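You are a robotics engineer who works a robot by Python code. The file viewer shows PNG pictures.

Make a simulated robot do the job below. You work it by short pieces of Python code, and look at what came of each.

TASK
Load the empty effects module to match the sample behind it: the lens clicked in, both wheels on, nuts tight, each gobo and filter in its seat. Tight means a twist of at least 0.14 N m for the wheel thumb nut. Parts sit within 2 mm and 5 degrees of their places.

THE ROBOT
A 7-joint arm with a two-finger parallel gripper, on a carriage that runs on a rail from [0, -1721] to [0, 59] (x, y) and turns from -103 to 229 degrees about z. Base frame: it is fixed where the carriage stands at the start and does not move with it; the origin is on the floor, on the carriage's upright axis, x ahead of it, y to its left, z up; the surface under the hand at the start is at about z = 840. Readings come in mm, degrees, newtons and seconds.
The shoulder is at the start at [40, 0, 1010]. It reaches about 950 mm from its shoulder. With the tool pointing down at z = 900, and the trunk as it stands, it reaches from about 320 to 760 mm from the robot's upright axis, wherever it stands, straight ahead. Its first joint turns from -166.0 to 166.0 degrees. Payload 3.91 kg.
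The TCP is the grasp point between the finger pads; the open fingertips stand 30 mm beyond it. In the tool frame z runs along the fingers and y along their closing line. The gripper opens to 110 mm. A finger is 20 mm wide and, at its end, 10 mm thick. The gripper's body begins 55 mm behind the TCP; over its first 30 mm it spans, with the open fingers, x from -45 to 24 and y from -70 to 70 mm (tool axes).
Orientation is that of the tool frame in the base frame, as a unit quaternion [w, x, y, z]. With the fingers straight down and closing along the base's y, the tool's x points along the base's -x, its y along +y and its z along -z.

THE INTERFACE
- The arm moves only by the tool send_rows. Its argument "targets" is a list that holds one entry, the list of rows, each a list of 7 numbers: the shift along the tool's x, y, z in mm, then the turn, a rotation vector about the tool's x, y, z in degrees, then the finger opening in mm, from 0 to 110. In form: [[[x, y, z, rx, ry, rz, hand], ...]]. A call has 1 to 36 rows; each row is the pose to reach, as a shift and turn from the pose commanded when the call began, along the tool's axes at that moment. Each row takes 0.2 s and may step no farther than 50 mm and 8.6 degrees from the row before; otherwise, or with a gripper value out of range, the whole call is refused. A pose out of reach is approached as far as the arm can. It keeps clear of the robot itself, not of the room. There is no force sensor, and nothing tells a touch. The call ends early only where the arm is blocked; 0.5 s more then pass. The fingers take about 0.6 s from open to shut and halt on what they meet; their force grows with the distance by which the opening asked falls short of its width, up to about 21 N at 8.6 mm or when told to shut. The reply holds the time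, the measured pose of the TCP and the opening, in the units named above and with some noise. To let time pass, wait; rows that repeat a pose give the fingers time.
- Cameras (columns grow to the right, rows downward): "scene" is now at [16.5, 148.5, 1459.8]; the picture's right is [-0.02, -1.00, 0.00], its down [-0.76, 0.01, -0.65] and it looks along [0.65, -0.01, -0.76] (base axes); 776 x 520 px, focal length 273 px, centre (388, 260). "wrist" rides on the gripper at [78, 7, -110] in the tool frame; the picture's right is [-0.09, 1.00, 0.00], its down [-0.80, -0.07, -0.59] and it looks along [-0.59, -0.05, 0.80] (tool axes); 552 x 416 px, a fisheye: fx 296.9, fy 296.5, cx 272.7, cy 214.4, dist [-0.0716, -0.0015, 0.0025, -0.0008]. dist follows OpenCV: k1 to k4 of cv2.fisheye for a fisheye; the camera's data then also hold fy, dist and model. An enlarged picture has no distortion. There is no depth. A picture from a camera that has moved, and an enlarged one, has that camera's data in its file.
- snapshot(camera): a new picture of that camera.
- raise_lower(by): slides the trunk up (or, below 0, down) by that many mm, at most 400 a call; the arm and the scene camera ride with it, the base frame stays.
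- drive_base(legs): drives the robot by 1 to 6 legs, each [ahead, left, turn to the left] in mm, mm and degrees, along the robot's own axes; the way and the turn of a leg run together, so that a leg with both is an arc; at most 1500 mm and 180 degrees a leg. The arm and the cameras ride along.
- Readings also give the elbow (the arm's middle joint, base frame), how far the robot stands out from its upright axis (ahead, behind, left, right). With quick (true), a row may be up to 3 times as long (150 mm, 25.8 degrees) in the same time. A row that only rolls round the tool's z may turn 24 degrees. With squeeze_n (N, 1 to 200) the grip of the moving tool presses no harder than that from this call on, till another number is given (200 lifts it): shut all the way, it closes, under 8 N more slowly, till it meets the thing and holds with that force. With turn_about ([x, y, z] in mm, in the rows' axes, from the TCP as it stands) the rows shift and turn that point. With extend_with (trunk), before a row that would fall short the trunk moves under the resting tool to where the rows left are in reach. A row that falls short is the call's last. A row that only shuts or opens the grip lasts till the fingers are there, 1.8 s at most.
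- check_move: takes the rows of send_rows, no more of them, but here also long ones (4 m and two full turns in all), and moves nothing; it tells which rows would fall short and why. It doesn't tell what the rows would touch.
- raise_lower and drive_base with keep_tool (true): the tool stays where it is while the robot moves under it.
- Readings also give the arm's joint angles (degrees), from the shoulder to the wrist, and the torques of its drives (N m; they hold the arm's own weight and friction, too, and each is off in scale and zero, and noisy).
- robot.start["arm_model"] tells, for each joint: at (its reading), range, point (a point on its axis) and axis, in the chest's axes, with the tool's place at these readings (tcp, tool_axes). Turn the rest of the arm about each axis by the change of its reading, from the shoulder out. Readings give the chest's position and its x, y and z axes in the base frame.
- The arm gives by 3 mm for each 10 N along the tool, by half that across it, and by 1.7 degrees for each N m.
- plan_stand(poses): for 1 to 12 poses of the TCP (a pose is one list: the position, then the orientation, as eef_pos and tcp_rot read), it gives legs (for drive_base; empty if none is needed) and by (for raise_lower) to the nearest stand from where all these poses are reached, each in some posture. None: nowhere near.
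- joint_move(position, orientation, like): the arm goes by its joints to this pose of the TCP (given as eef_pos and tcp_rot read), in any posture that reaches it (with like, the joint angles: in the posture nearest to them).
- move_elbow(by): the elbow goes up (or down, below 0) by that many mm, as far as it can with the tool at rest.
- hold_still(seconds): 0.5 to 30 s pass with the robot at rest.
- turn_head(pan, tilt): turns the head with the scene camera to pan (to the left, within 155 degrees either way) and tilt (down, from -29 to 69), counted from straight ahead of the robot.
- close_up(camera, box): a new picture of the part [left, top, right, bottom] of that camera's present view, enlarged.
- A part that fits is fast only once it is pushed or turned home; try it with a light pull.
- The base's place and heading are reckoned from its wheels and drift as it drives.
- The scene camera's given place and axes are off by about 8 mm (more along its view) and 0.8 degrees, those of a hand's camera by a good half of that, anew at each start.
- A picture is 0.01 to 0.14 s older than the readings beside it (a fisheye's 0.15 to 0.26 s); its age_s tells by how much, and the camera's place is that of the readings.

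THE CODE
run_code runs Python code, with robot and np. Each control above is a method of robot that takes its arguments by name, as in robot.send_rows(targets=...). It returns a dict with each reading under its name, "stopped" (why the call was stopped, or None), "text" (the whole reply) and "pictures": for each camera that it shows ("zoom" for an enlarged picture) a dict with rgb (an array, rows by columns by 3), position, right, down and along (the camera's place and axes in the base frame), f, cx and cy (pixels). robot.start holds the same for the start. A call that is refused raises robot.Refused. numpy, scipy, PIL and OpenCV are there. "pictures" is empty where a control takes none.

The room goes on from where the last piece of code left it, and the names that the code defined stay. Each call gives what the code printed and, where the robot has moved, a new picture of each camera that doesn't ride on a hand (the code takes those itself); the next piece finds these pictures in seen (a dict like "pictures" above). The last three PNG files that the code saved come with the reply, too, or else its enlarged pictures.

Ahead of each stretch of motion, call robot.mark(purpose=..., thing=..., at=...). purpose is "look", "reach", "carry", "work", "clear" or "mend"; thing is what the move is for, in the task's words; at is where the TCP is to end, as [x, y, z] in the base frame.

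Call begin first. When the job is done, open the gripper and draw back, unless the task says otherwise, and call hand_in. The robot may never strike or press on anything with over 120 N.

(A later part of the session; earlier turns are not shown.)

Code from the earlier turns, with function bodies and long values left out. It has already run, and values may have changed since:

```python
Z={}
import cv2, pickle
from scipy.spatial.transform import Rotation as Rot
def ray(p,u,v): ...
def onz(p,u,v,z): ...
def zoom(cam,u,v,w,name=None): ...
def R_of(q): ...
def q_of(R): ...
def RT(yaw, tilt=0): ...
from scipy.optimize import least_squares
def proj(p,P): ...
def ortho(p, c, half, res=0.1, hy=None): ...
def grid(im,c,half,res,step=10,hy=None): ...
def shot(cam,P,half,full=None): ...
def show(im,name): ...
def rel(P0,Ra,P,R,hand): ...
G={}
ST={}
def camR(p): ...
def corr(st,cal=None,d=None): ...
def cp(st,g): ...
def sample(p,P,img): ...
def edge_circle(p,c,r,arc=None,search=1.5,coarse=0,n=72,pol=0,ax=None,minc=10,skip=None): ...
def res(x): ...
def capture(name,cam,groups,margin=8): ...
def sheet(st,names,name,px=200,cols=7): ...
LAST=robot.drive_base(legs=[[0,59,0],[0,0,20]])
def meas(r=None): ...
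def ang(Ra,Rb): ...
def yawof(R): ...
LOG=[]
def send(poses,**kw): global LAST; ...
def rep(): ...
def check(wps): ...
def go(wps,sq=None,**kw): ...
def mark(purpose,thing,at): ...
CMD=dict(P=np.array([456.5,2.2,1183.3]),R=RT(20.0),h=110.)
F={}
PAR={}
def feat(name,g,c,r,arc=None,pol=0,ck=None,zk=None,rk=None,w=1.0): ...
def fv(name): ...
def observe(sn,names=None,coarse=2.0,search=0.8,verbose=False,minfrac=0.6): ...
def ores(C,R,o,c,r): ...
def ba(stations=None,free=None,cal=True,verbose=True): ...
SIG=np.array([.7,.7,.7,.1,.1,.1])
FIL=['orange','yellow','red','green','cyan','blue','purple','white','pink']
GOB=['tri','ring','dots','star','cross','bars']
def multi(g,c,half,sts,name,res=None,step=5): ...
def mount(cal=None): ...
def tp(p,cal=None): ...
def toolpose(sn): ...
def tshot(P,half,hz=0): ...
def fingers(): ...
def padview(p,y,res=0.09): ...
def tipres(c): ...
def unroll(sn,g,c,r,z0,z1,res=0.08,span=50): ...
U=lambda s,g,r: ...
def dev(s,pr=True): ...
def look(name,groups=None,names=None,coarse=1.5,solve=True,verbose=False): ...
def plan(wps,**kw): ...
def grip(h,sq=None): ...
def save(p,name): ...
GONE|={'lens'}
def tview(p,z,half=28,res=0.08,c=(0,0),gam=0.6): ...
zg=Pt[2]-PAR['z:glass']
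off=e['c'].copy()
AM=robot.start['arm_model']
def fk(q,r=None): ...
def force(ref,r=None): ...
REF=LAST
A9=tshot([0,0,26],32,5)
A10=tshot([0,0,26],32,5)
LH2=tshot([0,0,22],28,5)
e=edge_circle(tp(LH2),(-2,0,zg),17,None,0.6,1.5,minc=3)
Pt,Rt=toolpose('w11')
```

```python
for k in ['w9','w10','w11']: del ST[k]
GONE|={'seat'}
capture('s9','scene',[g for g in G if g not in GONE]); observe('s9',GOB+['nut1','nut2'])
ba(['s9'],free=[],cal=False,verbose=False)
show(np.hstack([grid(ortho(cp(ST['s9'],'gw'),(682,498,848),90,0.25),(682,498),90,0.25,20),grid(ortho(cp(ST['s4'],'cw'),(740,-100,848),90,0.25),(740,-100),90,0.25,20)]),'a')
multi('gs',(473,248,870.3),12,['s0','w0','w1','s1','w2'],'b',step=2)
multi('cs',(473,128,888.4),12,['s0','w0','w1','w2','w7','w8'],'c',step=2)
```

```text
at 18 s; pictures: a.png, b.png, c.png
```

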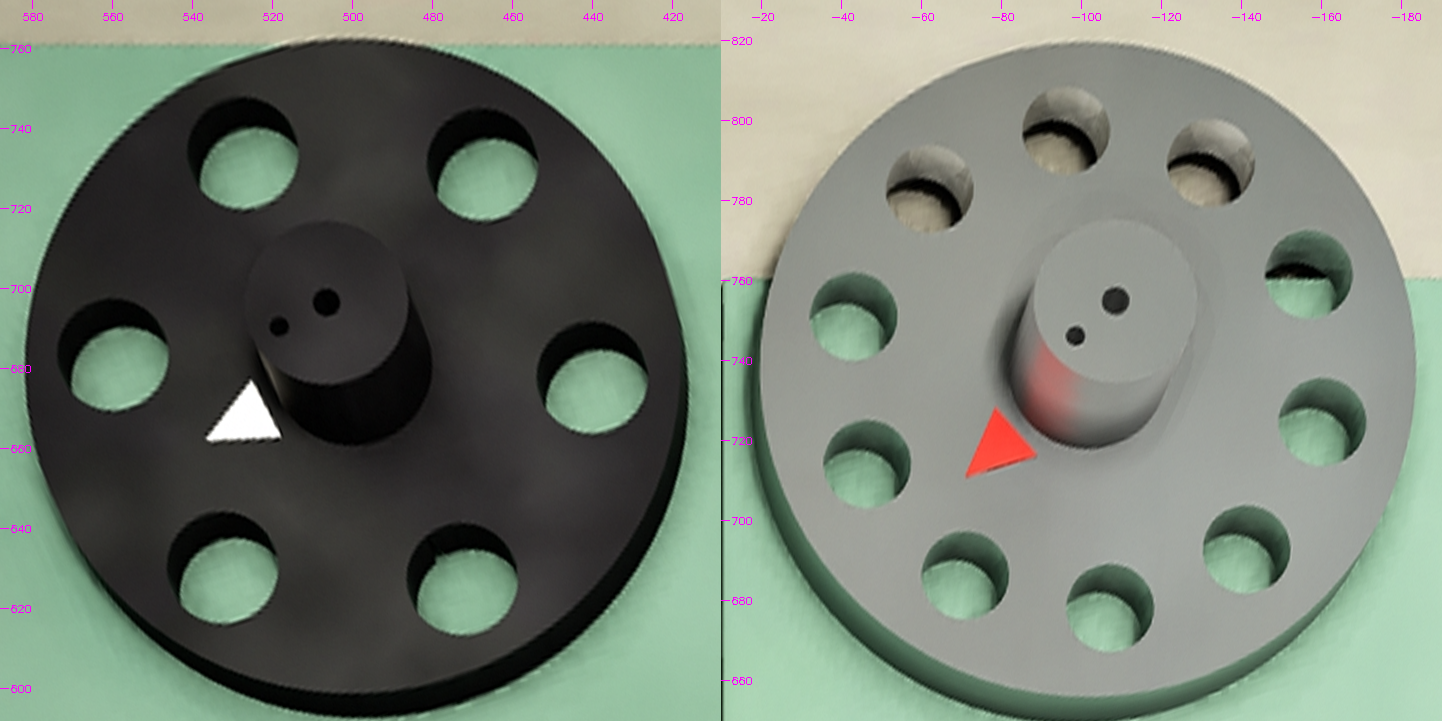

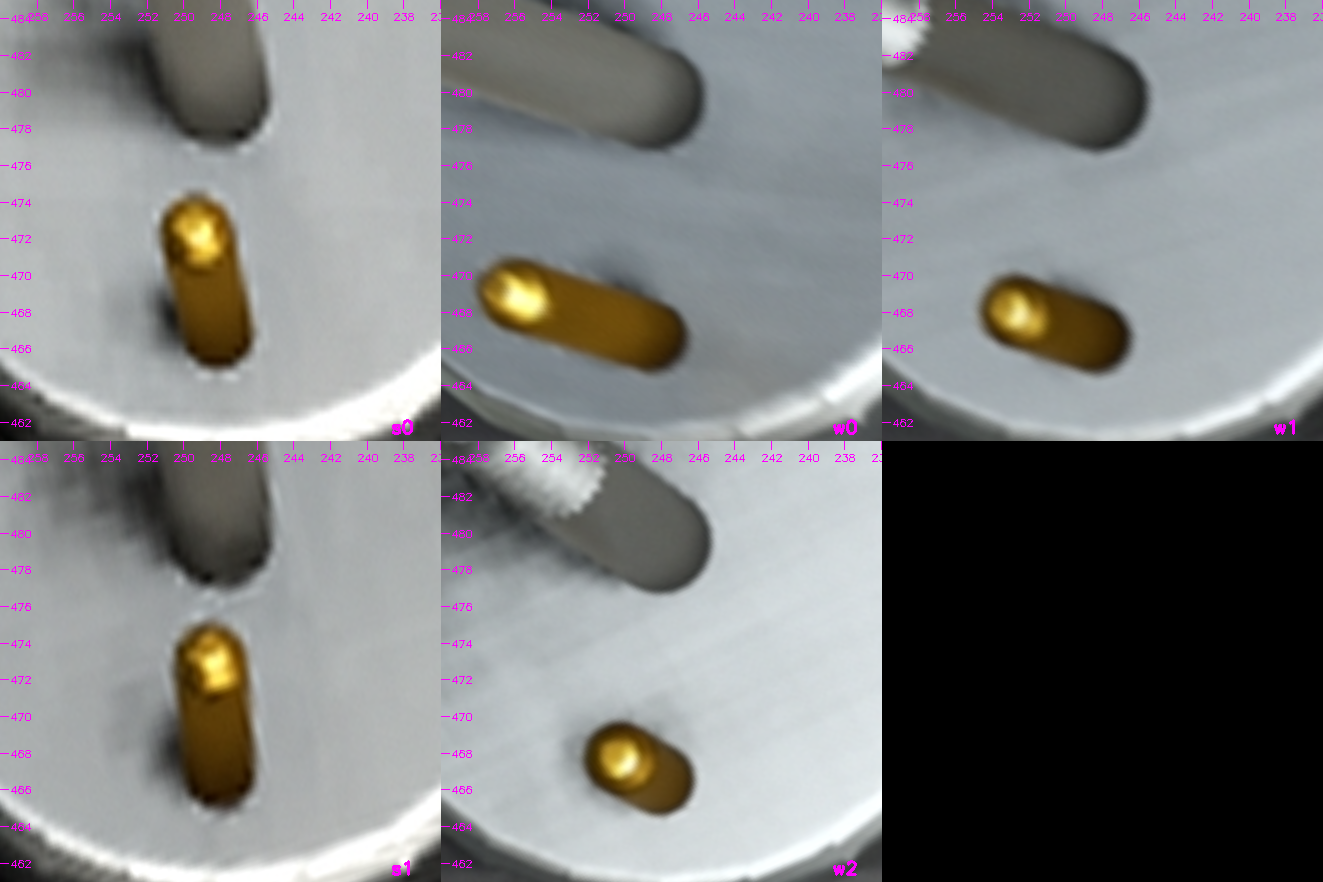

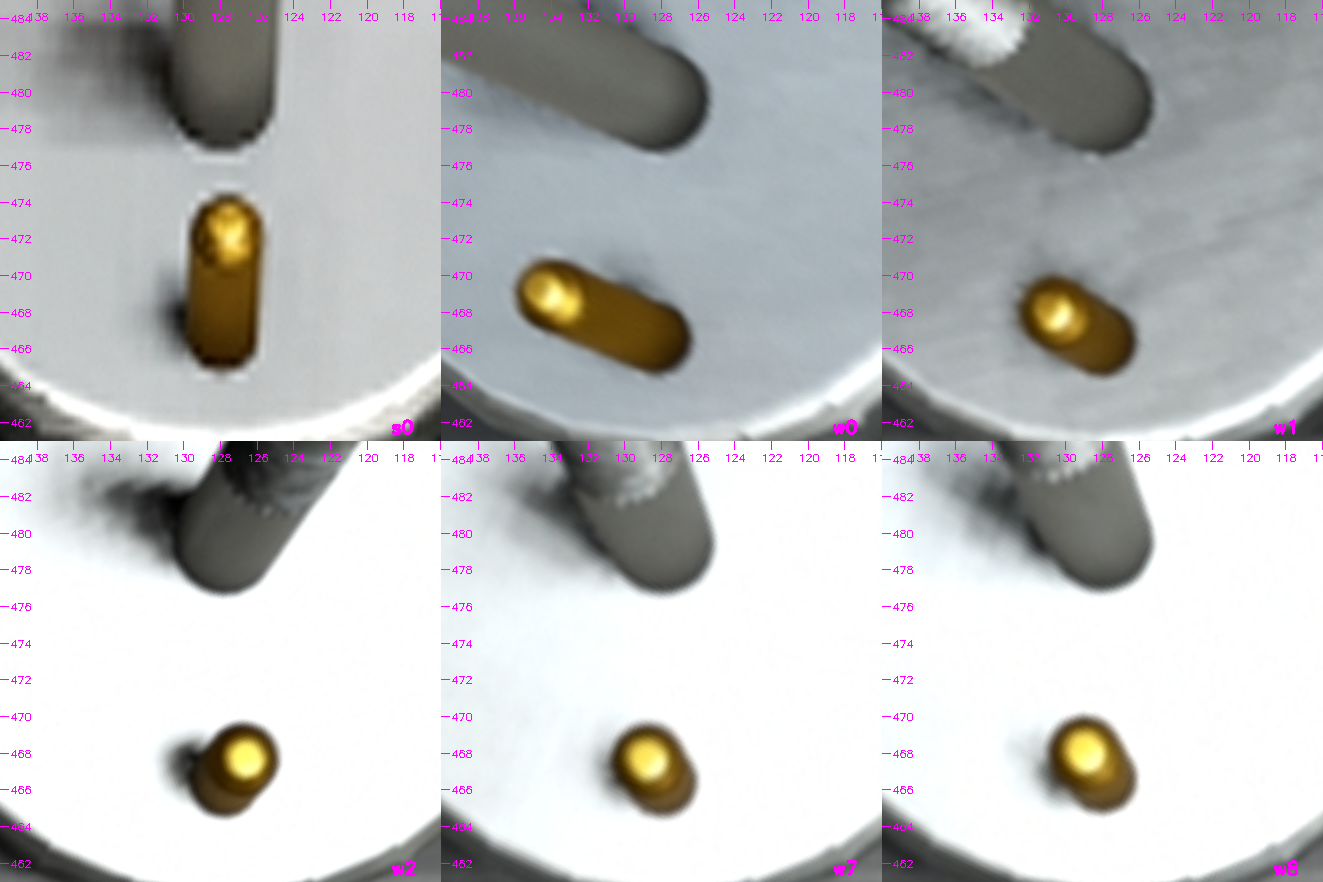

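```python
def pol(r,a): return np.array([r*np.cos(np.radians(a)),r*np.sin(np.radians(a)),0])
gc=np.array([680.7,500.3,848]); cc=np.array([738,-101.7,848])
for k in range(6): feat('gh%d'%k,'gw',gc+pol(60,117.3+30+60*k),14,pol=-1,arc=(115,245),zk='gwtop',rk='gh')
for k in range(10): feat('ch%d'%k,'cw',cc+pol(60,131.5+18+36*k),11,arc=(115,245),zk='cwtop',rk='ch',w=0.7)
feat('gbore','gwh',gc+[0,0,14],3.4,pol=1,zk='ghub',rk='bore'); feat('gpin','gwh',gc+[0,0,14]+pol(13,117.3),2.4,pol=1,zk='ghub',rk='pinh')
feat('cbore','cwh',cc+[0,0,14],3.4,pol=1,zk='chub',rk='bore'); feat('cpin','cwh',cc+[0,0,14]+pol(13,131.5),2.4,pol=1,zk='chub',rk='pinh')
GH=['gh%d'%k for k in range(6)]; CH=['ch%d'%k for k in range(10)]
for rnd in range(2):
    for s,ns in dict(s0=GH+CH+['gbore','gpin','cbore','cpin'],s1=GH+CH+['gbore','gpin','cbore','cpin'],s4=CH+['cbore','cpin'],s9=GH+['gbore','gpin'],w0=GH+['gbore','gpin','cbore','cpin'],w1=['cbore','cpin','ch0','ch9','ch8','ch1'],w2=CH+['cbore','cpin'],w3=['gh0','gbore','gpin']).items():
        o=observe(s,ns,coarse=2.5 if rnd==0 else 0.8)
        if rnd: print(s,o)
    ba(verbose=rnd==1)
def wheelfit(H,step,first):
    P=np.array([fv(h)[0] for h in H]); c=P.mean(0); d=P-c; a=np.degrees(np.arctan2(d[:,1],d[:,0]))-first-step*np.arange(len(H)); a=(a-a[0]+180)%360-180+a[0]
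    return c,np.hypot(d[:,0],d[:,1]),a%360
print(wheelfit(GH,60,30)); print(wheelfit(CH,36,18))
for n in ['gh0','ch0','gbore','gpin','cbore','cpin','gtop','ctop','gfl','cfl','nut1','ring']: print(n,*fv(n))
for a,b in [('gbore','gpin'),('cbore','cpin')]:
    d=fv(b)[0]-fv(a)[0]; print(np.hypot(*d[:2]),np.degrees(np.arctan2(d[1],d[0])))
```

```text
s0 ['gh0', 'gh1', 'gh2', 'gh3', 'gh4', 'gh5', 'ch0', 'ch1', 'ch2', 'ch3', 'ch4', 'ch5', 'ch7', 'ch8', 'ch9', 'gbore', 'gpin', 'cbore', 'cpin']
s1 ['gh0', 'gh1', 'gh2', 'gh3', 'gh4', 'gh5', 'ch0', 'ch1', 'ch2', 'ch3', 'ch4', 'ch5', 'ch6', 'ch7', 'ch8', 'ch9', 'gbore', 'gpin', 'cbore', 'cpin']
s4 ['ch0', 'ch1', 'ch2', 'ch3', 'ch4', 'ch5', 'ch6', 'ch8', 'ch9', 'cbore', 'cpin']
s9 ['gh0', 'gh1', 'gh2', 'gh3', 'gh4', 'gh5', 'gbore', 'gpin']
w0 ['gh0', 'gh1', 'gh2', 'gh3', 'gh4', 'gh5', 'gbore', 'gpin', 'cbore', 'cpin']
w1 ['cbore', 'cpin', 'ch0', 'ch9', 'ch8', 'ch1']
w2 ['ch0', 'ch4', 'ch5', 'ch8', 'ch9', 'cbore', 'cpin']
w3 ['gh0', 'gbore', 'gpin']
scene [-2.5   4.86 12.92 -0.27 -0.58  0.7 ] wrist [ 1.41  1.22 -7.15  0.28  0.42 -0.07] +- [0.28 0.33 0.95 0.06 0.07 0.08]
w3 10 d [-0.82  0.51 -0.78  0.12  0.14  0.11] rms 0.07 {}
w4 5 d [-0.11 -0.1  -0.28  0.02 -0.03 -0.04] rms 0.06 {}
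s4 28 d [-0.15 -0.18  0.15 -0.01  0.    0.01] rms 0.11 {}
w5 3 d [ 1.2   0.45  0.5  -0.   -0.04  0.15] rms 0.07 {}
w6 1 d [ 0.04 -0.34 -0.11  0.02  0.01 -0.01] rms 0.01 {}
w7 3 d [-0.58  0.16  0.64 -0.09 -0.03  0.03] rms 0.06 {}
w8 2 d [ 0.28 -0.54  0.18  0.02  0.05  0.03] rms 0.06 {}
s9 16 d [-0.01 -0.08 -0.17 -0.02 -0.01  0.02] rms 0.09 {}
(array([680.79, 500.1 , 847.7 ]), array([60.08, 59.98, 60.03, 60.02, 60.04, 60.03]), array([117.33, 117.27, 117.31, 117.27, 117.27, 117.27]))
(array([ 738.16, -101.56,  848.01]), array([60.05, 60.  , 60.05, 60.08, 60.09, 60.03, 60.02, 60.06, 60.04, 60.07]), array([131.28, 131.33, 131.33, 131.33, 131.25, 131.35, 131.4 , 131.26, 131.33, 131.32]))
gh0 [630.21 532.53 847.7 ] 13.772296196509084
ch0 [686.53 -70.88 848.01] 10.905818482392661
gbore [680.67 499.97 861.01] 3.306370265677791
gpin [674.69 511.53 861.01] 2.2940915206350403
cbore [ 738.26 -101.54  861.  ] 3.306370265677791
cpin [729.65 -91.74 861.  ] 2.2940915206350403
gtop [479.48 248.02 903.07] 1.9622018102454535
ctop [479.44 127.97 921.09] 1.9622018102454535
gfl [479.48 248.02 870.52] 18.59182230035484
cfl [479.44 127.97 888.62] 18.59182230035484
nut1 [534.78 597.46 853.82] 12.593559616617737
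ring [464.46 539.29 858.03] 14.724889428405898
13.017108278518378 117.35665094330876
13.038077746234293 131.3289557482195
at 18 s; pictures: none, as the robot has not moved
```

```python
ST['s0']['pics']['plate']=Z['mod']
show(grid(ortho(cp(ST['s0'],'plate'),(480,188,850.8),105,0.25,165),(480,188),105,0.25,10,165),'a')
save(robot.snapshot(camera='wrist')['pictures']['wrist'],'w')
```

```text
at 18 s; pictures: a.png, w.png
```

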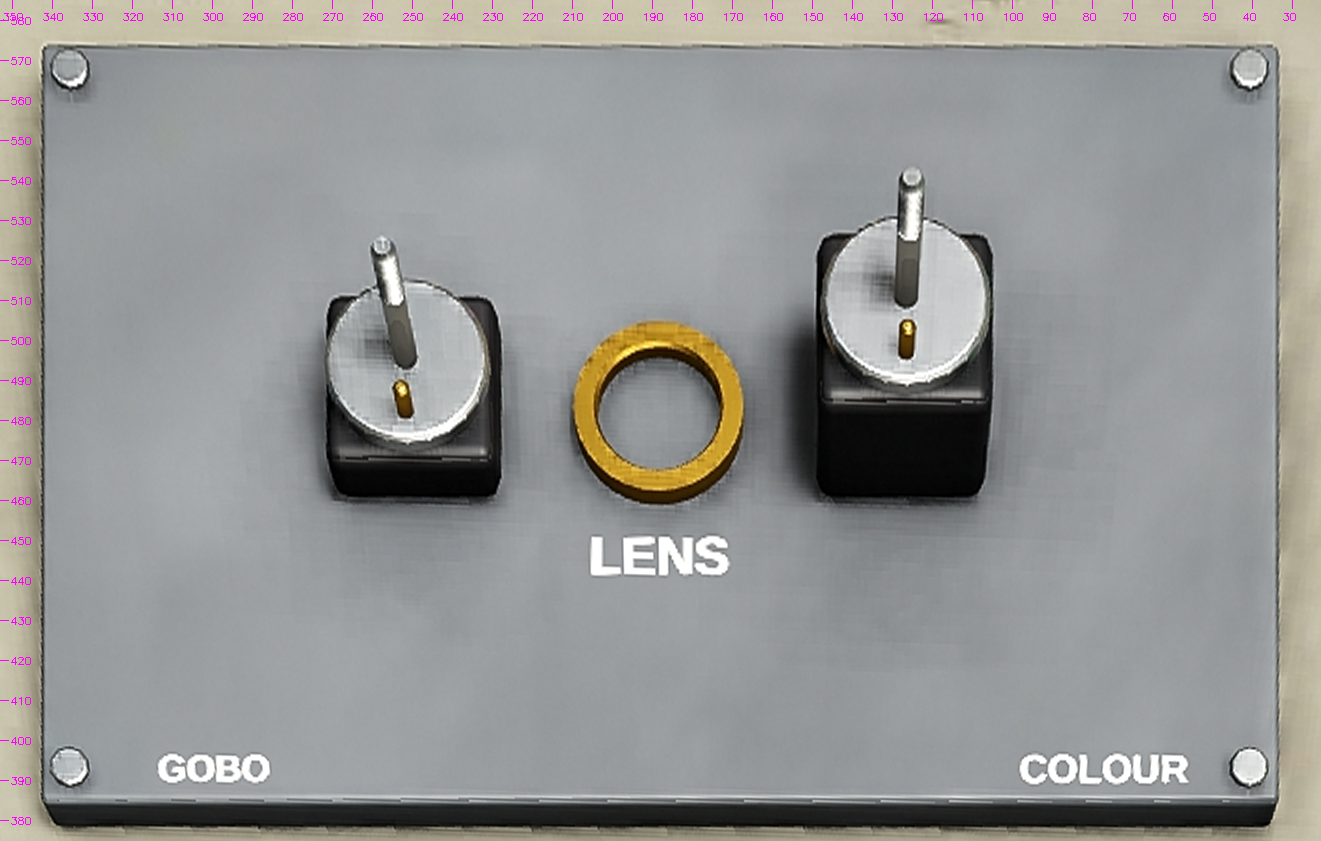

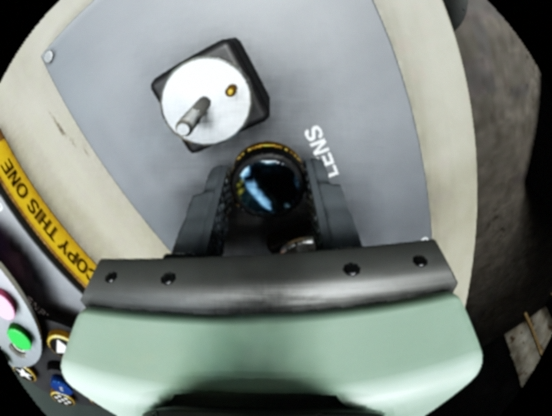

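```python
lib5=r'''
PT={}
def gray(im):
    g=im.astype(np.float32).mean(-1); return cv2.GaussianBlur(g,(0,0),2)
def patch(name,g,c,hx,hy,p,zk):
    PT[name]=dict(ref=gray(ortho(p,c,hx,0.1,hy)),hx=hx,hy=hy)
    feat(name,g,c,min(hx,hy)+3,zk=zk); F[name]['patch']=True
def observe_patch(st,n,pic=None,rng=3.0):
    T=PT[n]; c,r=fv(n); p=cp(st,pic or F[n]['g']); big=gray(ortho(p,c,T['hx']+rng,0.1,T['hy']+rng))
    m=cv2.matchTemplate(big,T['ref'],cv2.TM_CCOEFF_NORMED); v,u=np.unravel_index(m.argmax(),m.shape)
    if m.max()<0.85: return None
    Wm=np.array([[1,0,u],[0,1,v]],np.float32)
    try: cc_,Wm=cv2.findTransformECC(T['ref'],big,Wm,cv2.MOTION_AFFINE,(3,60,1e-6),None,1)
    except Exception: return None
    if cc_<0.93: return None
    r0=min(T['hx'],T['hy'])+3; a=np.linspace(0,2*np.pi,12,endpoint=False)
    uv=np.stack([(T['hy']-r0*np.sin(a))/0.1,(T['hx']-r0*np.cos(a))/0.1,np.ones(12)]); w=Wm@uv
    # only the shift of the patch is trusted
    w=uv[:2]+(w.mean(1)-uv[:2].mean(1))[:,None]
    E=np.stack([c[0]+T['hx']+rng-w[1]*0.1,c[1]+T['hy']+rng-w[0]*0.1,np.full(12,c[2])],-1)
    rays=(E-p['position'])@camR(p); rays/=np.linalg.norm(rays,axis=1)[:,None]
    return dict(rays=rays,dist=np.linalg.norm(c-p['position']),cc=cc_,c=E.mean(0))
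_observe=observe
def observe(sn,names=None,**kw):
    names=list(names or F); out=_observe(sn,[n for n in names if not F[n].get('patch')] or ['-'],**kw) if any(not F[n].get('patch') for n in names) else []
    st=ST[sn]
    for n in names:
        if F[n].get('patch') and F[n]['g'] in st['pics']:
            o=observe_patch(st,n)
            if o: st['obs'][n]=o; out.append(n)
            else: st['obs'].pop(n,None)
    return out
'''
exec(lib5)
p0=cp(ST['s0'],'plate')
for n,c,hx,hy in [('tL',(446.3,188,850.8),7,20),('tG',(392.8,299.5,850.8),5.5,16),('tC',(392.8,77,850.8),5.5,23)]:
    patch(n,n,np.array(c),hx,hy,p0,'plate'); G[n]=(np.array(c),hy+5); ST['s0']['pics'][n]=Z['mod']
print(observe('s0',['tL','tG','tC']))
ST['s0']['pics']['smp']=Z['sample']; ps=cp(ST['s0'],'smp'); print(onz(ps,112,450,840.5),onz(ps,668,437,840.5))
G['gw']=(np.array([680.8,500.1,848]),90); G['gwh']=(np.array([680.8,500.1,860]),30); G['cw']=(np.array([738.2,-101.6,848]),90); G['cwh']=(np.array([738.2,-101.6,860]),30)
Rg=RT(30,15); gwc=np.array([680.75,500.05,0])
def tcp_for(tip,R): return np.array(tip,float)-30*R[:,2]
mark('clear','lens',[479,188,955])
grip(56)
go([(np.r_[CMD['P'][:2],950],RT(70),56),([500,225,985],RT(62,2),56)],blend=25)
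look('w12')
mark('reach','gobo wheel',tcp_for(gwc+[0,0,851.6],Rg))
go([(tcp_for(gwc+[-12,-12,930],Rg),Rg,56),(tcp_for(gwc+[0,0,876],Rg),Rg,56)],blend=40,vend=4)
look('w13'); save(ST['w13']['full'],'w'); save(ST['w12']['full'],'a')
```

```text
['tL', 'tG', 'tC']
[671.53 343.61 840.5 ] [670.53  32.44 840.5 ]
t 18.9 cmd [478.84 188.06 890.8 ] yaw 70.0 err [ 1.46 -0.46  1.  ] [ 0.16 -0.03 -0.04] open 55.5 q [4.1, 24.2, -1.8, 114.4, 1.3, 41.5, -56.7] tq [-0.96, -14.6, 0.96, -5.73, 0.1, -0.03, -0.1]
t 20.4 cmd [500. 225. 985.] yaw 62.0 err [ 0.5 -0.8  1.7] [ 0.   -0.01  0.16] open 55.5 q [0.8, 19.1, -2.0, 104.3, 2.4, 55.2, -46.2] tq [-0.42, -14.74, 1.08, -6.83, 0.24, -0.01, -0.15]
['bars', 'gtop', 'ctop', 'gfl', 'cfl', 'tL', 'tG']
{'bars': 0.11, 'gtop': 0.1, 'ctop': 0.11, 'gfl': 0.17, 'cfl': 0.09, 'tL': 0.16, 'tG': 0.18}
w12 vision-cmd [-0.95 -1.82 -0.58] [ 0.04 -0.38  0.19] tip [-0.76 -1.8  -0.58] | reading-cmd [ 0.5 -0.8  1.7]
t 23.3 cmd [674.03 496.17 904.98] yaw 30.0 err [-0.93 -0.67  0.62] [-0.33 -0.09  0.13] open 55.5 q [-16.7, 62.1, -8.2, 42.4, 7.0, 60.9, 1.1] tq [-0.95, -25.55, 0.39, -7.43, 0.14, -0.42, -0.1]
['nut1', 'gh0', 'gh2', 'gh4', 'gbore', 'gpin']
{'nut1': 0.05, 'gh0': 0.16, 'gh2': 0.15, 'gh4': 0.13, 'gbore': 0.26, 'gpin': 0.21, 'gh1': 1.0}
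w13 vision-cmd [-0.43 -2.08  1.36] [-0.1  -0.22  0.14] tip [-0.32 -2.11  1.38] | reading-cmd [-0.93 -0.67  0.62]
at 23 s; pictures: scene, w.png, a.png
```

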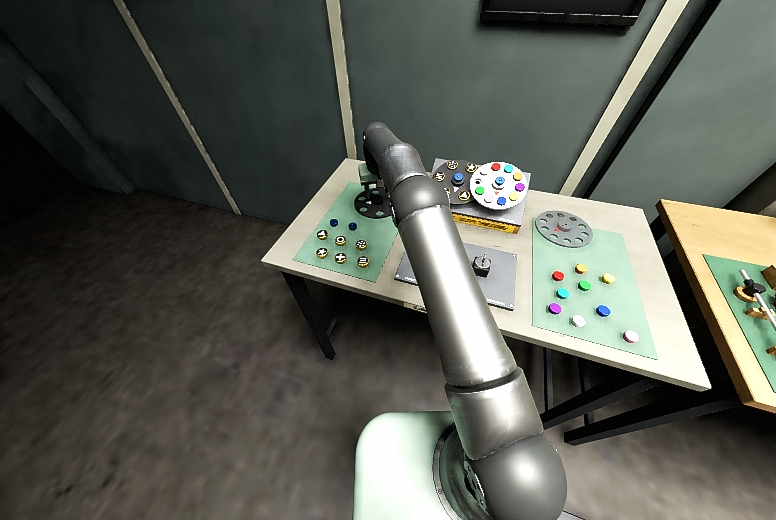

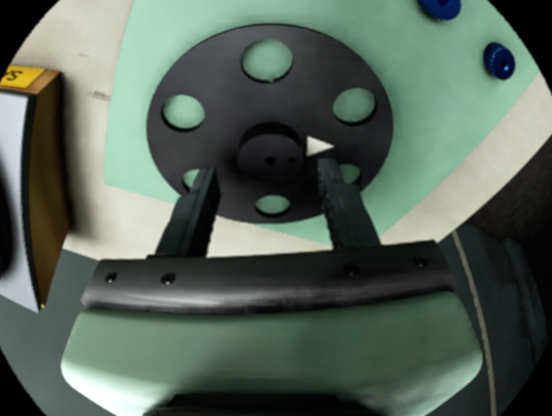

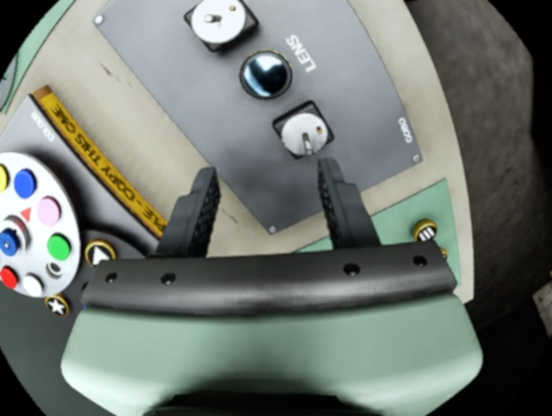

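```python
ST['w13']['obs'].pop('gh1',None)
for s in ['w12','w13']: ST[s]['sig']=SIG*1.6
ba(); 
for n in ['gbore','gtop','ctop','gfl','tL','nut1']: print(n,*fv(n))
dev('w12'); dev('w13'); print(mount()[0])
fw=cp(ST['w13'],'full')
p=shot('wrist',fv('gh1')[0],20,fw); save(p,'a')
p=shot('wrist',(680.8,500,858),30,fw); p['rgb']=(255*(p['rgb']/255.)**0.6).astype(np.uint8); save(p,'b')
```

```text
scene [-2.4   5.   12.9  -0.27 -0.6   0.69] wrist [ 1.41  1.13 -6.92  0.25  0.43 -0.11] +- [0.28 0.32 0.9  0.05 0.06 0.08]
s4 28 d [-0.18 -0.17  0.14 -0.01  0.    0.01] rms 0.11 {}
w5 3 d [ 1.27  0.53  0.62  0.   -0.05  0.15] rms 0.07 {}
w6 1 d [ 0.06 -0.25 -0.03  0.01  0.   -0.01] rms 0.01 {}
w7 3 d [-0.66  0.21  0.74 -0.08 -0.04  0.02] rms 0.06 {}
w8 2 d [ 0.21 -0.5   0.22  0.03  0.05  0.03] rms 0.06 {}
s9 16 d [ 0.02 -0.09 -0.18 -0.02 -0.01  0.02] rms 0.10 {}
w12 7 d [ 0.79 -1.42 -0.15 -0.1  -0.03 -0.1 ] rms 0.07 {}
w13 6 d [-1.86  0.09 -0.89 -0.22  0.01  0.01] rms 0.09 {}
gbore [681.25 500.65 860.43] 3.3256508325621477
gtop [479.68 248.25 902.72] 1.9747312605826781
ctop [479.66 128.13 920.72] 1.9747312605826781
gfl [479.68 248.25 870.1 ] 18.603289956057537
tL [445.97 188.   851.07] 9.99428055226129
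nut1 [534.86 597.9  853.5 ] 12.587917365028295
w12 vision-cmd [-0.63 -1.62 -0.49] [-0.1  -0.13  0.14] tip [-0.57 -1.67 -0.49] | reading-cmd [ 0.5 -0.8  1.7]
w13 vision-cmd [-0.36 -1.69  1.16] [-0.08 -0.16  0.15] tip [-0.29 -1.71  1.18] | reading-cmd [-0.93 -0.67  0.62]
[  81.08    8.48 -116.23]
at 23 s; pictures: a.png, b.png
```

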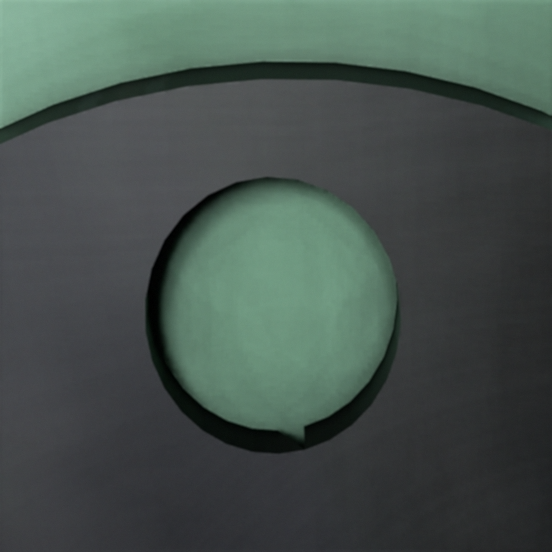

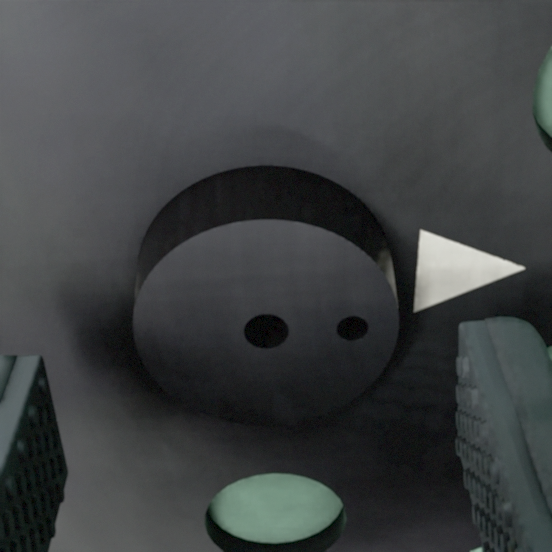

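```python
gwc=np.r_[fv('gbore')[0][:2],0]; eT=dev('w13',False)[2]
go([(tcp_for(gwc-[eT[0],eT[1],0]+[0,0,850.7],Rg),Rg,56)],vend=3)
grip(0)
look('w14',['gw','gwh','nut1','nut2'],['gh0','gh2','gbore','gpin','nut1'])
print(force(LOG[-3][1]))
save(ST['w14']['full'],'w')
```

```text
t 24.2 cmd [674.81 498.47 879.68] yaw 30.0 err [1.19 0.23 0.32] [-0.23 -0.06  0.26] open 55.4 q [-16.8, 64.1, -8.0, 42.5, 7.0, 58.8, 1.2] tq [-1.75, -24.62, 0.82, -7.1, 0.25, -0.29, -0.07]
t 25.2 cmd [674.81 498.47 879.68] yaw 30.0 err [0.79 0.73 0.32] [-0.31 -0.2   0.24] open 39.3 q [-16.9, 64.0, -8.0, 42.6, 6.9, 58.8, 1.2] tq [-0.68, -24.57, 0.34, -7.55, 0.12, -0.2, -0.1]
['gh0', 'gh2', 'nut1']
{'gh0': 0.08, 'gh2': 0.07, 'nut1': 0.04}
w14 vision-cmd [ 0.38 -1.04  0.24] [-0.32  0.05  0.17] tip [ 0.35 -1.18  0.21] | reading-cmd [0.79 0.73 0.32]
[-0.52 -0.52 -0.43]
at 25 s; pictures: scene, w.png
```

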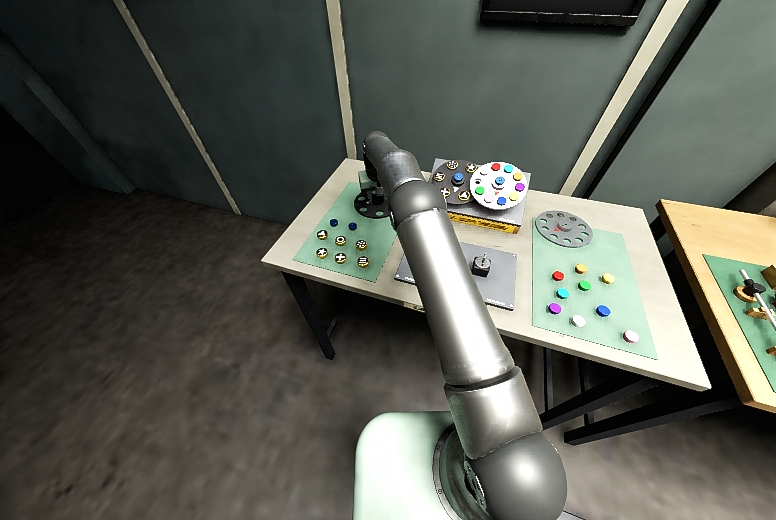

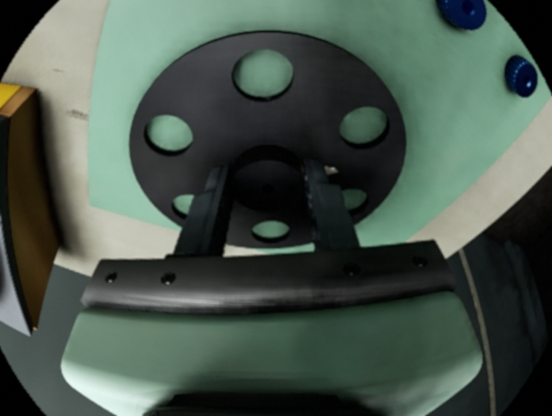

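```python
P14,R14=toolpose('w14'); W14=ST['w14']
GW0=(gwc+[0,0,PAR['z:gwtop']],117.3)
GONE|={'gw','gwh'}
gs=np.r_[fv('gtop')[0][:2],0]; Rg2=RT(92.7,15)
mark('carry','gobo wheel',tcp_for(gs+[0,0,879.5],Rg2))
go([(tcp_for(gwc+[-6,-3,905],Rg),Rg,0),(tcp_for([535,395,940],RT(65,15)),RT(65,15),0),(tcp_for(gs+[2,6,940],Rg2),Rg2,0),(tcp_for(gs+[0.3,1.6,923],Rg2),Rg2,0)],blend=45,vmax=36,wmax=6.5,acc=10,vend=3)
G['lensin']=(np.array([479.6,188.2,866]),28)
st=look('w15',solve=False); save(st['full'],'w')
WH=tshot([15,0,30],85,10); WB=tshot([0,0,22],30,5); save(WH,'a')
capture('s15','scene',['gs','tG','tC','cs']+GOB+FIL)
ST['s15']['pics']['wheel']=shot('scene',gs+[0,0,919],90,cp(ST['s15'],'full')); save(ST['s15']['pics']['wheel'],'b')
```

```text
t 28.8 cmd [480.35 242.09 951.98] yaw 92.7 err [-0.15 -1.99  0.02] [ 0.04 -0.1  -0.1 ] open 39.3 q [15.7, 19.8, 12.2, 111.2, 14.5, 46.9, -86.6] tq [-0.93, -15.37, 2.01, -7.32, 0.36, 0.0, -0.07]
[]
at 29 s; pictures: scene, w.png, a.png, b.png
```

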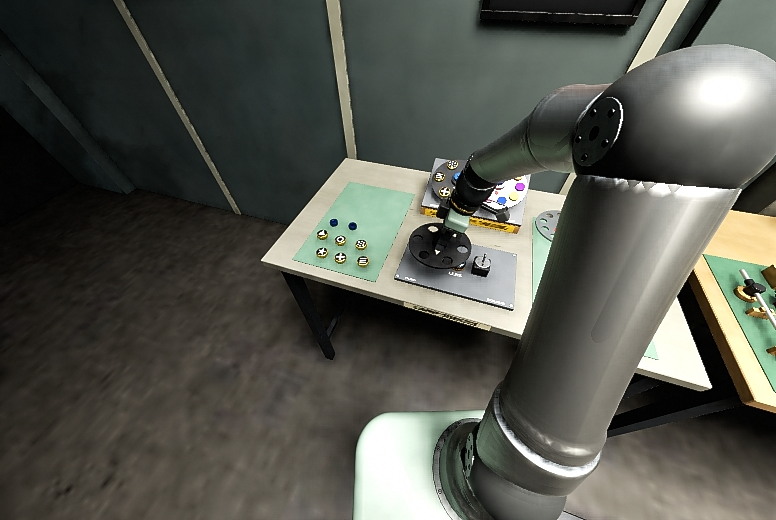

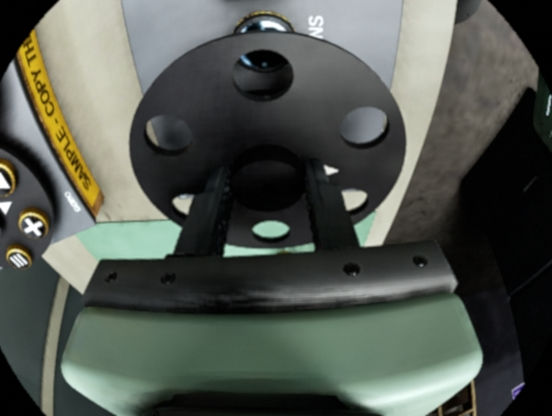

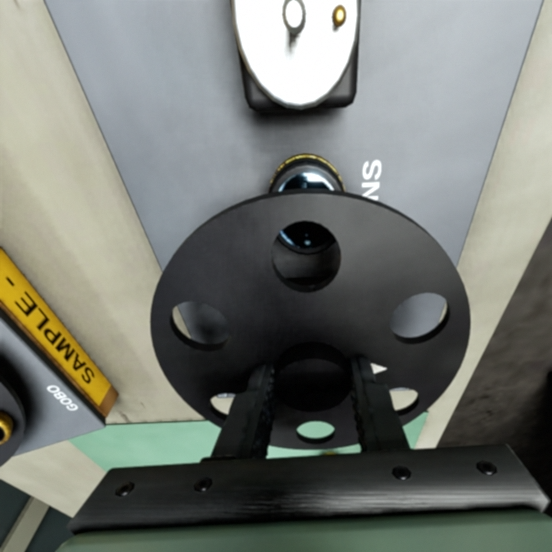

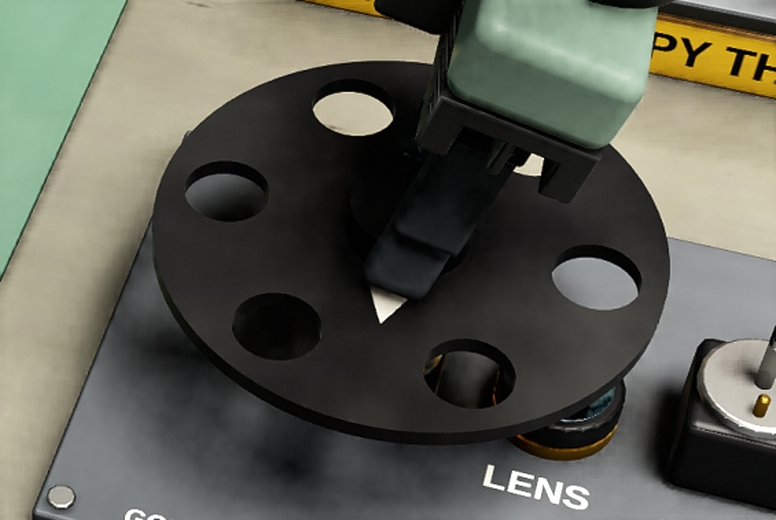

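```python
lib6=r'''
WM=dict(g=dict(holes=[pol(60,30+60*k) for k in range(6)],r=PAR['r:gh'],R=82.0,pol=-1),c=dict(holes=[pol(60,18+36*k) for k in range(10)],r=PAR['r:ch'],R=82.0,pol=0))
def inframe(p,c,Rw):
    q=dict(p); q['position']=Rw.T@(p['position']-c)
    for k in('right','down','along'): q[k]=Rw.T@p[k]
    return q
def wheel_edges(p,c,Rw,w,coarse=1.5,use=None,rim=True,hub=None,pr=False):
    m=WM[w]; q=inframe(p,c,Rw); out=[]; items=[(k,h,m['r'],(120,240),m['pol']) for k,h in enumerate(m['holes']) if use is None or k in use]
    if hub is not None: items=[('b',np.array([0,0,13.1]),PAR['r:bore'],None,1),('p',np.array([13,0,13.1]),PAR['r:pinh'],None,1)]
    elif rim: items+=[('R%d'%a,np.zeros(3),m['R'],(a-14,a+14),0) for a in(-60,-30,0,30,60)]
    for k,h,r,arc,pl in items:
        if r>50:
            # rim: plain edge points near the predicted rim
            away=np.arctan2(*(-q['position'])[[1,0]]); a=away+np.radians(np.linspace(*arc,12)); D=np.stack([np.cos(a),np.sin(a),0*a],-1); t=np.linspace(-coarse-.3,coarse+.3,81)
            img=cv2.GaussianBlur(q['rgb'].astype(np.float32),(0,0),0.8); Q=D[:,None]*(r+t)[None,:,None]
            s=np.linalg.norm(sample(q,Q+D[:,None]*.3,img)-sample(q,Q-D[:,None]*.3,img),axis=-1); mx=s.max(1); ww=np.maximum(s-.7*mx[:,None],0); tt=(ww*t).sum(1)/(ww.sum(1)+1e-9)
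            ok=(mx>25)&(abs(tt-np.median(tt))<0.35)
            if ok.sum()<8: continue
            E=(D*(r+tt)[:,None])[ok][::2]
        else:
            e=edge_circle(q,h,r,arc,0.7,coarse,n=40,pol=pl,minc=5)
            if e is None or e['frac']<0.6 or e['sd']>0.17 or abs(e['r']-r)>0.6: continue
            E=e['E'][np.linspace(0,len(e['E'])-1,12).astype(int)]
        D=(E-q['position'])@Rw.T; out.append((k,p['position'],D/np.linalg.norm(D,axis=1)[:,None],h,r))
    return out
def wheel_solve(obs,c,Rw,tilt_sd=5,z_sd=20,yaw_sd=20):
    def res(x,split=False):
        R=Rot.from_rotvec(x[3:6],degrees=True).as_matrix()@Rw; out=[]
        for k,C,D,h,r in obs:
            C_=R.T@(C-c-x[:3]); D_=D@R; t=(h[2]-C_[2])/D_[:,2]; E=C_[:2]+D_[:,:2]*t[:,None]
            out.append((np.hypot(*(E-h[:2]).T)-r-(x[6] if r>50 else x[7] if r>5 else 0))/0.15)
        if split: return out
        return np.r_[np.concatenate(out),x[3:5]/tilt_sd,x[2]/z_sd,x[5]/yaw_sd,x[6]/0.3,x[7]/0.1]
    f=least_squares(res,np.zeros(8),loss='soft_l1'); x=f.x; sd=np.sqrt(np.diag(np.linalg.pinv(f.jac.T@f.jac)))
    return c+x[:3],Rot.from_rotvec(x[3:6],degrees=True).as_matrix()@Rw,dict(sd=sd[:6],dr=x[6:],rms={o[0]:round(float(np.sqrt(np.mean(r**2))*0.15),2) for o,r in zip(obs,res(x,True))})
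def Rz(a): return Rot.from_euler('z',a,degrees=True).as_matrix()
def wdesc(c,Rw): return 'c %s az %.2f tilt %s'%(c,np.degrees(np.arctan2(Rw[1,0],Rw[0,0]))%360,np.degrees(Rw[:2,2]))
def wheel_fit(ps,c,Rw,w,coarse=2.0,use=None,hubs=(),**kw):
    for co in (coarse,0.6,0.4):
        obs=sum([wheel_edges(p,c,Rw,w,co,use) for p in ps],[])+sum([wheel_edges(p,c,Rw,w,co,hub=True) for p in hubs],[])
        c,Rw,info=wheel_solve(obs,c,Rw,**kw)
    return c,Rw,info
'''
exec(lib6)
# wheel in the hand: at the grasp and now
ch0=R14.T@(GW0[0]-P14); Rh0=R14.T@Rz(GW0[1])
c_,R_,info=wheel_fit([tp(W14['pics']['gw'])],ch0,Rh0,'g'); print('grasp',ch0,c_,Rot.from_matrix(R_@Rh0.T).as_rotvec(degrees=True),info)
fw=robot.snapshot(camera='wrist')['pictures']['wrist']
WQ=[robot.close_up(camera='wrist',box=b)['pictures']['zoom'] for b in ([125,20,410,255],)]
ch,Rh,info=wheel_fit([tp(p) for p in WQ],c_,R_,'g'); print('now',ch,Rot.from_matrix(Rh@Rh0.T).as_rotvec(degrees=True),info)
print(observe('s15',GOB+FIL+['tG','tC','ctop','cfl','nut1'])); ba(['s15'],free=[],cal=False,verbose=False); print(ST['s15']['d'])
cw_=CMD['P']+CMD['R']@ch; Rw_=CMD['R']@Rh; print('by command',wdesc(cw_,Rw_))
cS,RS,info=wheel_fit([cp(ST['s15'],'wheel')],cw_+[0,-1.6,0],Rw_,'g',tilt_sd=0.2); print('scene',wdesc(cS,RS),info)
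ST['w15']['pics']['cs']=WH; ST['w15']['pics']['tL']=WH
print(observe('w15',['ctop','cfl'],coarse=2,verbose=True)); ba(['w15'],free=[],cal=False,verbose=False); dev('w15')
Pt,Rt=toolpose('w15'); print('wrist',wdesc(Pt+Rt@ch,Rt@Rh)); print('shaft',fv('gtop')[0])
```

```text
grasp [ 1.69 -0.12 33.22] [ 1.6   0.16 35.13] [2.09 0.08 0.19] {'sd': array([0.16, 0.06, 0.18, 0.17, 0.09, 0.05]), 'dr': array([-0.37, -0.54]), 'rms': {0: 0.22, 1: 0.22, 2: 0.39, 4: 0.12, 'R-60': 0.16}}
now [ 2.2  -0.11 32.81] [-0.12  0.3   0.01] {'sd': array([0.1 , 0.06, 0.16, 0.06, 0.06, 0.04]), 'dr': array([0.06, 0.1 ]), 'rms': {0: 0.06, 2: 0.06, 4: 0.09, 'R-60': 0.06, 'R0': 0.12, 'R60': 0.07}}
['tri', 'ring', 'dots', 'star', 'cross', 'bars', 'ctop', 'cfl', 'tG', 'tC']
[ 0.08  0.09  0.28 -0.   -0.01 -0.  ]
by command c [480.16 248.46 919.72] az 179.85 tilt [0.37 0.11]
scene c [479.93 247.11 919.23] az 179.76 tilt [ 0.26 -0.06] {'sd': array([0.66, 0.06, 0.69, 0.09, 0.1 , 0.1 ]), 'dr': array([0.06, 0.1 ]), 'rms': {1: 0.05, 3: 0.05, 'R-60': 0.02, 'R30': 0.03, 'R60': 0.01}}
w15 ctop ok [-0.64  0.15  0.  ] dr 0.06 sd 0.01 fr 0.77
w15 cfl BAD [-0.48  0.15  0.  ] dr 0.00 sd 0.05 fr 0.29
['ctop']
w15 vision-cmd [ 0.54 -1.42 -0.48] [-0.11 -0.04 -0.18] tip [ 0.59 -1.47 -0.49] | reading-cmd [-0.15 -1.99  0.02]
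wrist c [480.74 246.98 919.23] az 179.67 tilt [0.33 0.22]
shaft [479.68 248.25 902.72]
at 29 s; pictures: 519_zoom.png
```

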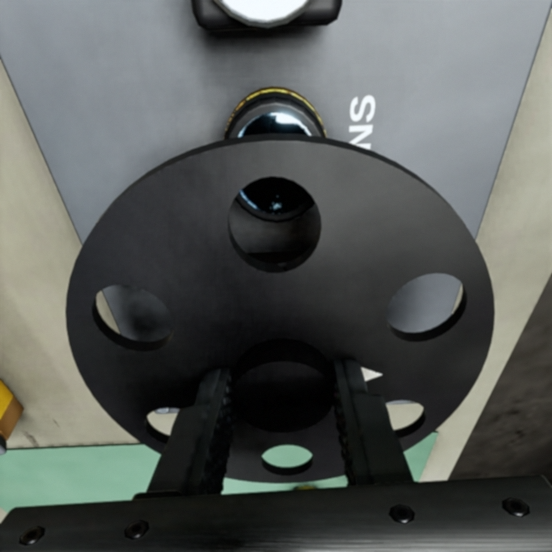

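```python
pr=cp(ST['w12'],'tL')
patch('tNS','tL',np.array([446.0,179.0,PAR['z:plate']]),7,10.5,pr,'plate'); patch('tLE','tL',np.array([446.0,197.0,PAR['z:plate']]),7,10,pr,'plate')
patch('tS','tL',np.array([446.0,174.5,PAR['z:plate']]),7,6,pr,'plate')
ST['w15']['pics']['tL']=WQ[0]
print(observe('w15',['tNS','tS'])); ba(['w15'],free=[],cal=False,verbose=False); dev('w15'); print(ST['w15']['d'])
Pt,Rt=toolpose('w15'); cW=Pt+Rt@ch; print('wrist',wdesc(cW,Rt@Rh))
est=np.array([(cW[0]+cS[0])/2,cS[1],cS[2]])
Rg2=RT(92.95,15)
tgt=CMD['P']+np.r_[fv('gtop')[0][:2],902.7+5.8+2.0]-est
go([(tgt,Rg2,0)],vend=2,acc=5)
def measure_wheel(name,w,cguess,Rguess,statics_w,statics_s):
    global ch,Rh
    st=capture('w'+name,'wrist',[]); st['cmd']=(CMD['P'].copy(),CMD['R'])
    big=robot.close_up(camera='wrist',box=[60,0,490,300])['pictures']['zoom']; q=robot.close_up(camera='wrist',box=[125,20,410,255])['pictures']['zoom']
    top=robot.close_up(camera='wrist',box=[170,0,370,60])['pictures']['zoom']
    st['pics'].update(cs=big,tL=top,q=q); st['sig']=SIG*[1,1,1,1,1,1]
    print(observe('w'+name,statics_w,coarse=2)); ba(['w'+name],free=[],cal=False,verbose=False); dev('w'+name)
    ch,Rh,info=wheel_fit([tp(q)],ch,Rh,w,coarse=1.0); print('in hand',ch,info['rms'])
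    Pt,Rt=toolpose('w'+name); cW=Pt+Rt@ch; print('wrist',wdesc(cW,Rt@Rh))
    ss=capture('s'+name,'scene',['tG','tC','cs','tL']+[g for g in GOB+FIL if g not in GONE]); observe('s'+name,statics_s); ba(['s'+name],free=[],cal=False,verbose=False)
    ss['pics']['wheel']=shot('scene',cW,88,cp(ss,'full'))
    cS,RS,info=wheel_fit([cp(ss,'wheel')],cW,Rt@Rh,w,tilt_sd=0.15,z_sd=0.4); print('scene',wdesc(cS,RS),info['rms'],ss['d'])
    return cW,cS,RS
cW,cS,RS=measure_wheel('16','g',None,None,['ctop','cfl','tS','tNS'],GOB+['tG','tC','ctop','cfl','tL'])
print('shaft',fv('gtop')[0]); save(ST['w16']['pics']['tL'],'a')
```

```text
['tS']
w15 vision-cmd [ 0.56 -1.42  0.59] [-0.    0.01 -0.2 ] tip [ 0.58 -1.42  0.59] | reading-cmd [-0.15 -1.99  0.02]
[-0.66  0.38 -0.71 -0.09  0.01  0.03]
wrist c [480.73 247.04 920.3 ] az 179.66 tilt [0.38 0.11]
t 29.6 cmd [479.7  243.23 943.25] yaw 93.0 err [ 1.6  -0.83  0.35] [0.04 0.15 0.26] open 39.3 q [15.7, 20.6, 12.3, 111.5, 14.4, 45.9, -87.1] tq [-0.93, -14.95, 2.06, -6.83, 0.44, -0.14, -0.1]
['ctop', 'cfl', 'tS']
w16 vision-cmd [ 0.6  -1.46  0.24] [0.08 0.01 0.1 ] tip [ 0.58 -1.43  0.25] | reading-cmd [ 1.6  -0.83  0.35]
in hand [ 2.59  0.02 32.76] {2: 0.05, 'R-60': 0.03, 'R0': 0.04, 'R60': 0.02}
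wrist c [479.95 247.77 911.19] az 180.64 tilt [ 0.25 -0.27]
scene c [480.08 248.52 911.01] az 180.31 tilt [ 0.09 -0.07] {1: 0.04, 3: 0.05, 'R-60': 0.02, 'R30': 0.04, 'R60': 0.07} [ 0.15  0.11  0.19  0.01 -0.02 -0.01]
shaft [479.68 248.25 902.72]
at 30 s; pictures: scene, a.png
```

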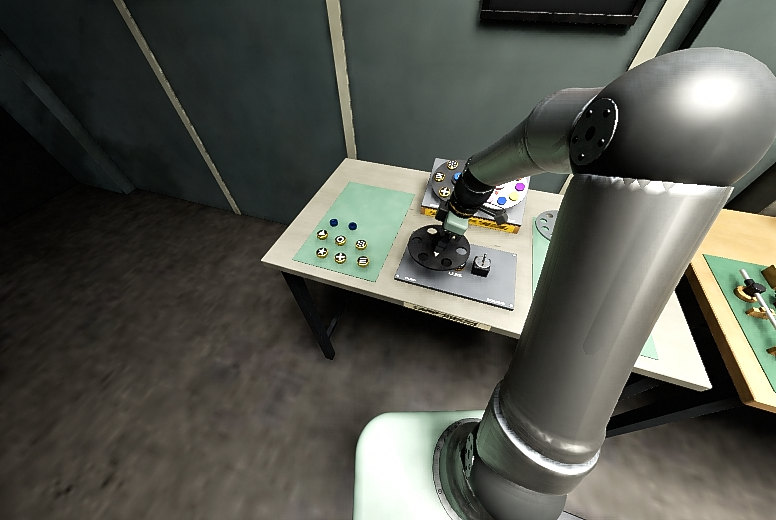

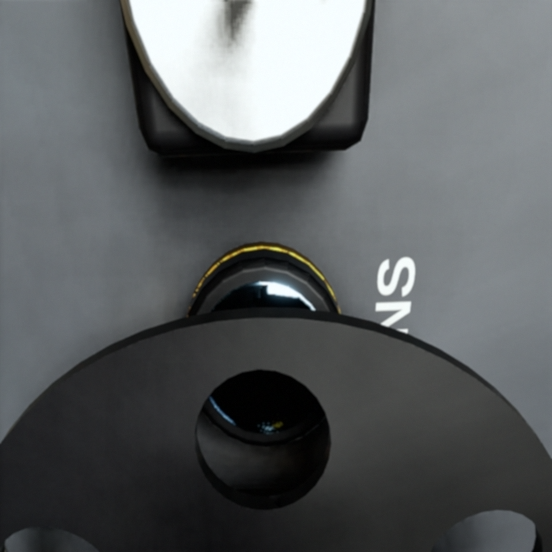

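```python
REF=LAST; Rg2=RT(92.8,15); Pst=CMD['P']+[-0.3,0,0]
go([(Pst+[0,0,-7],Rg2,0)],acc=2,vend=2,vmax=3)
Fz=force(REF); print('force',Fz)
if Fz[2]>-4.5:
    go([(Pst+[0,0,-35.8],Rg2,0)],acc=4,vend=1.5,vmax=6)
    print('force',force(REF))
    cW,cS,RS=measure_wheel('17','g',None,None,['ctop','cfl','tS','tNS'],GOB+['tG','tC','ctop','cfl','tL'])
    save(ST['w17']['pics']['q'],'a'); save(ST['s17']['pics']['wheel'],'b')
```

```text
t 30.7 cmd [479.4  243.23 936.25] yaw 92.8 err [ 0.6  -0.83  0.55] [0.04 0.15 0.41] open 39.3 q [15.6, 21.3, 12.4, 111.9, 14.5, 44.8, -87.3] tq [-1.0, -15.3, 2.11, -6.75, 0.42, -0.05, -0.1]
force [-0.41 -0.21  0.58]
t 32.2 cmd [479.4  243.23 907.45] yaw 92.8 err [ 1.4  -0.33  2.25] [ 0.04 -0.32  0.26] open 39.3 q [15.8, 23.9, 12.6, 113.2, 14.7, 40.9, -88.4] tq [-0.31, -13.59, 2.21, -5.37, 0.36, -0.25, -0.15]
force [ 0.3   0.3  -4.05]
['ctop', 'cfl']
w17 vision-cmd [ 0.31 -1.87  0.69] [-0.1  -0.13  0.31] tip [ 0.34 -1.93  0.68] | reading-cmd [ 1.4  -0.33  2.25]
in hand [ 1.18 -0.19 33.42] {'R-60': 0.02, 'R0': 0.1, 'R60': 0.04}
wrist c [479.57 248.8  875.54] az 180.53 tilt [0.18 0.36]
scene c [479.85 248.3  876.41] az 180.12 tilt [-0.    0.06] {0: 0.06, 3: 0.06, 4: 0.07, 5: 0.03, 'R-60': 0.12, 'R30': 0.03, 'R60': 0.02} [ 0.06 -0.    0.35 -0.   -0.01 -0.01]
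at 32 s; pictures: scene, a.png, b.png
```

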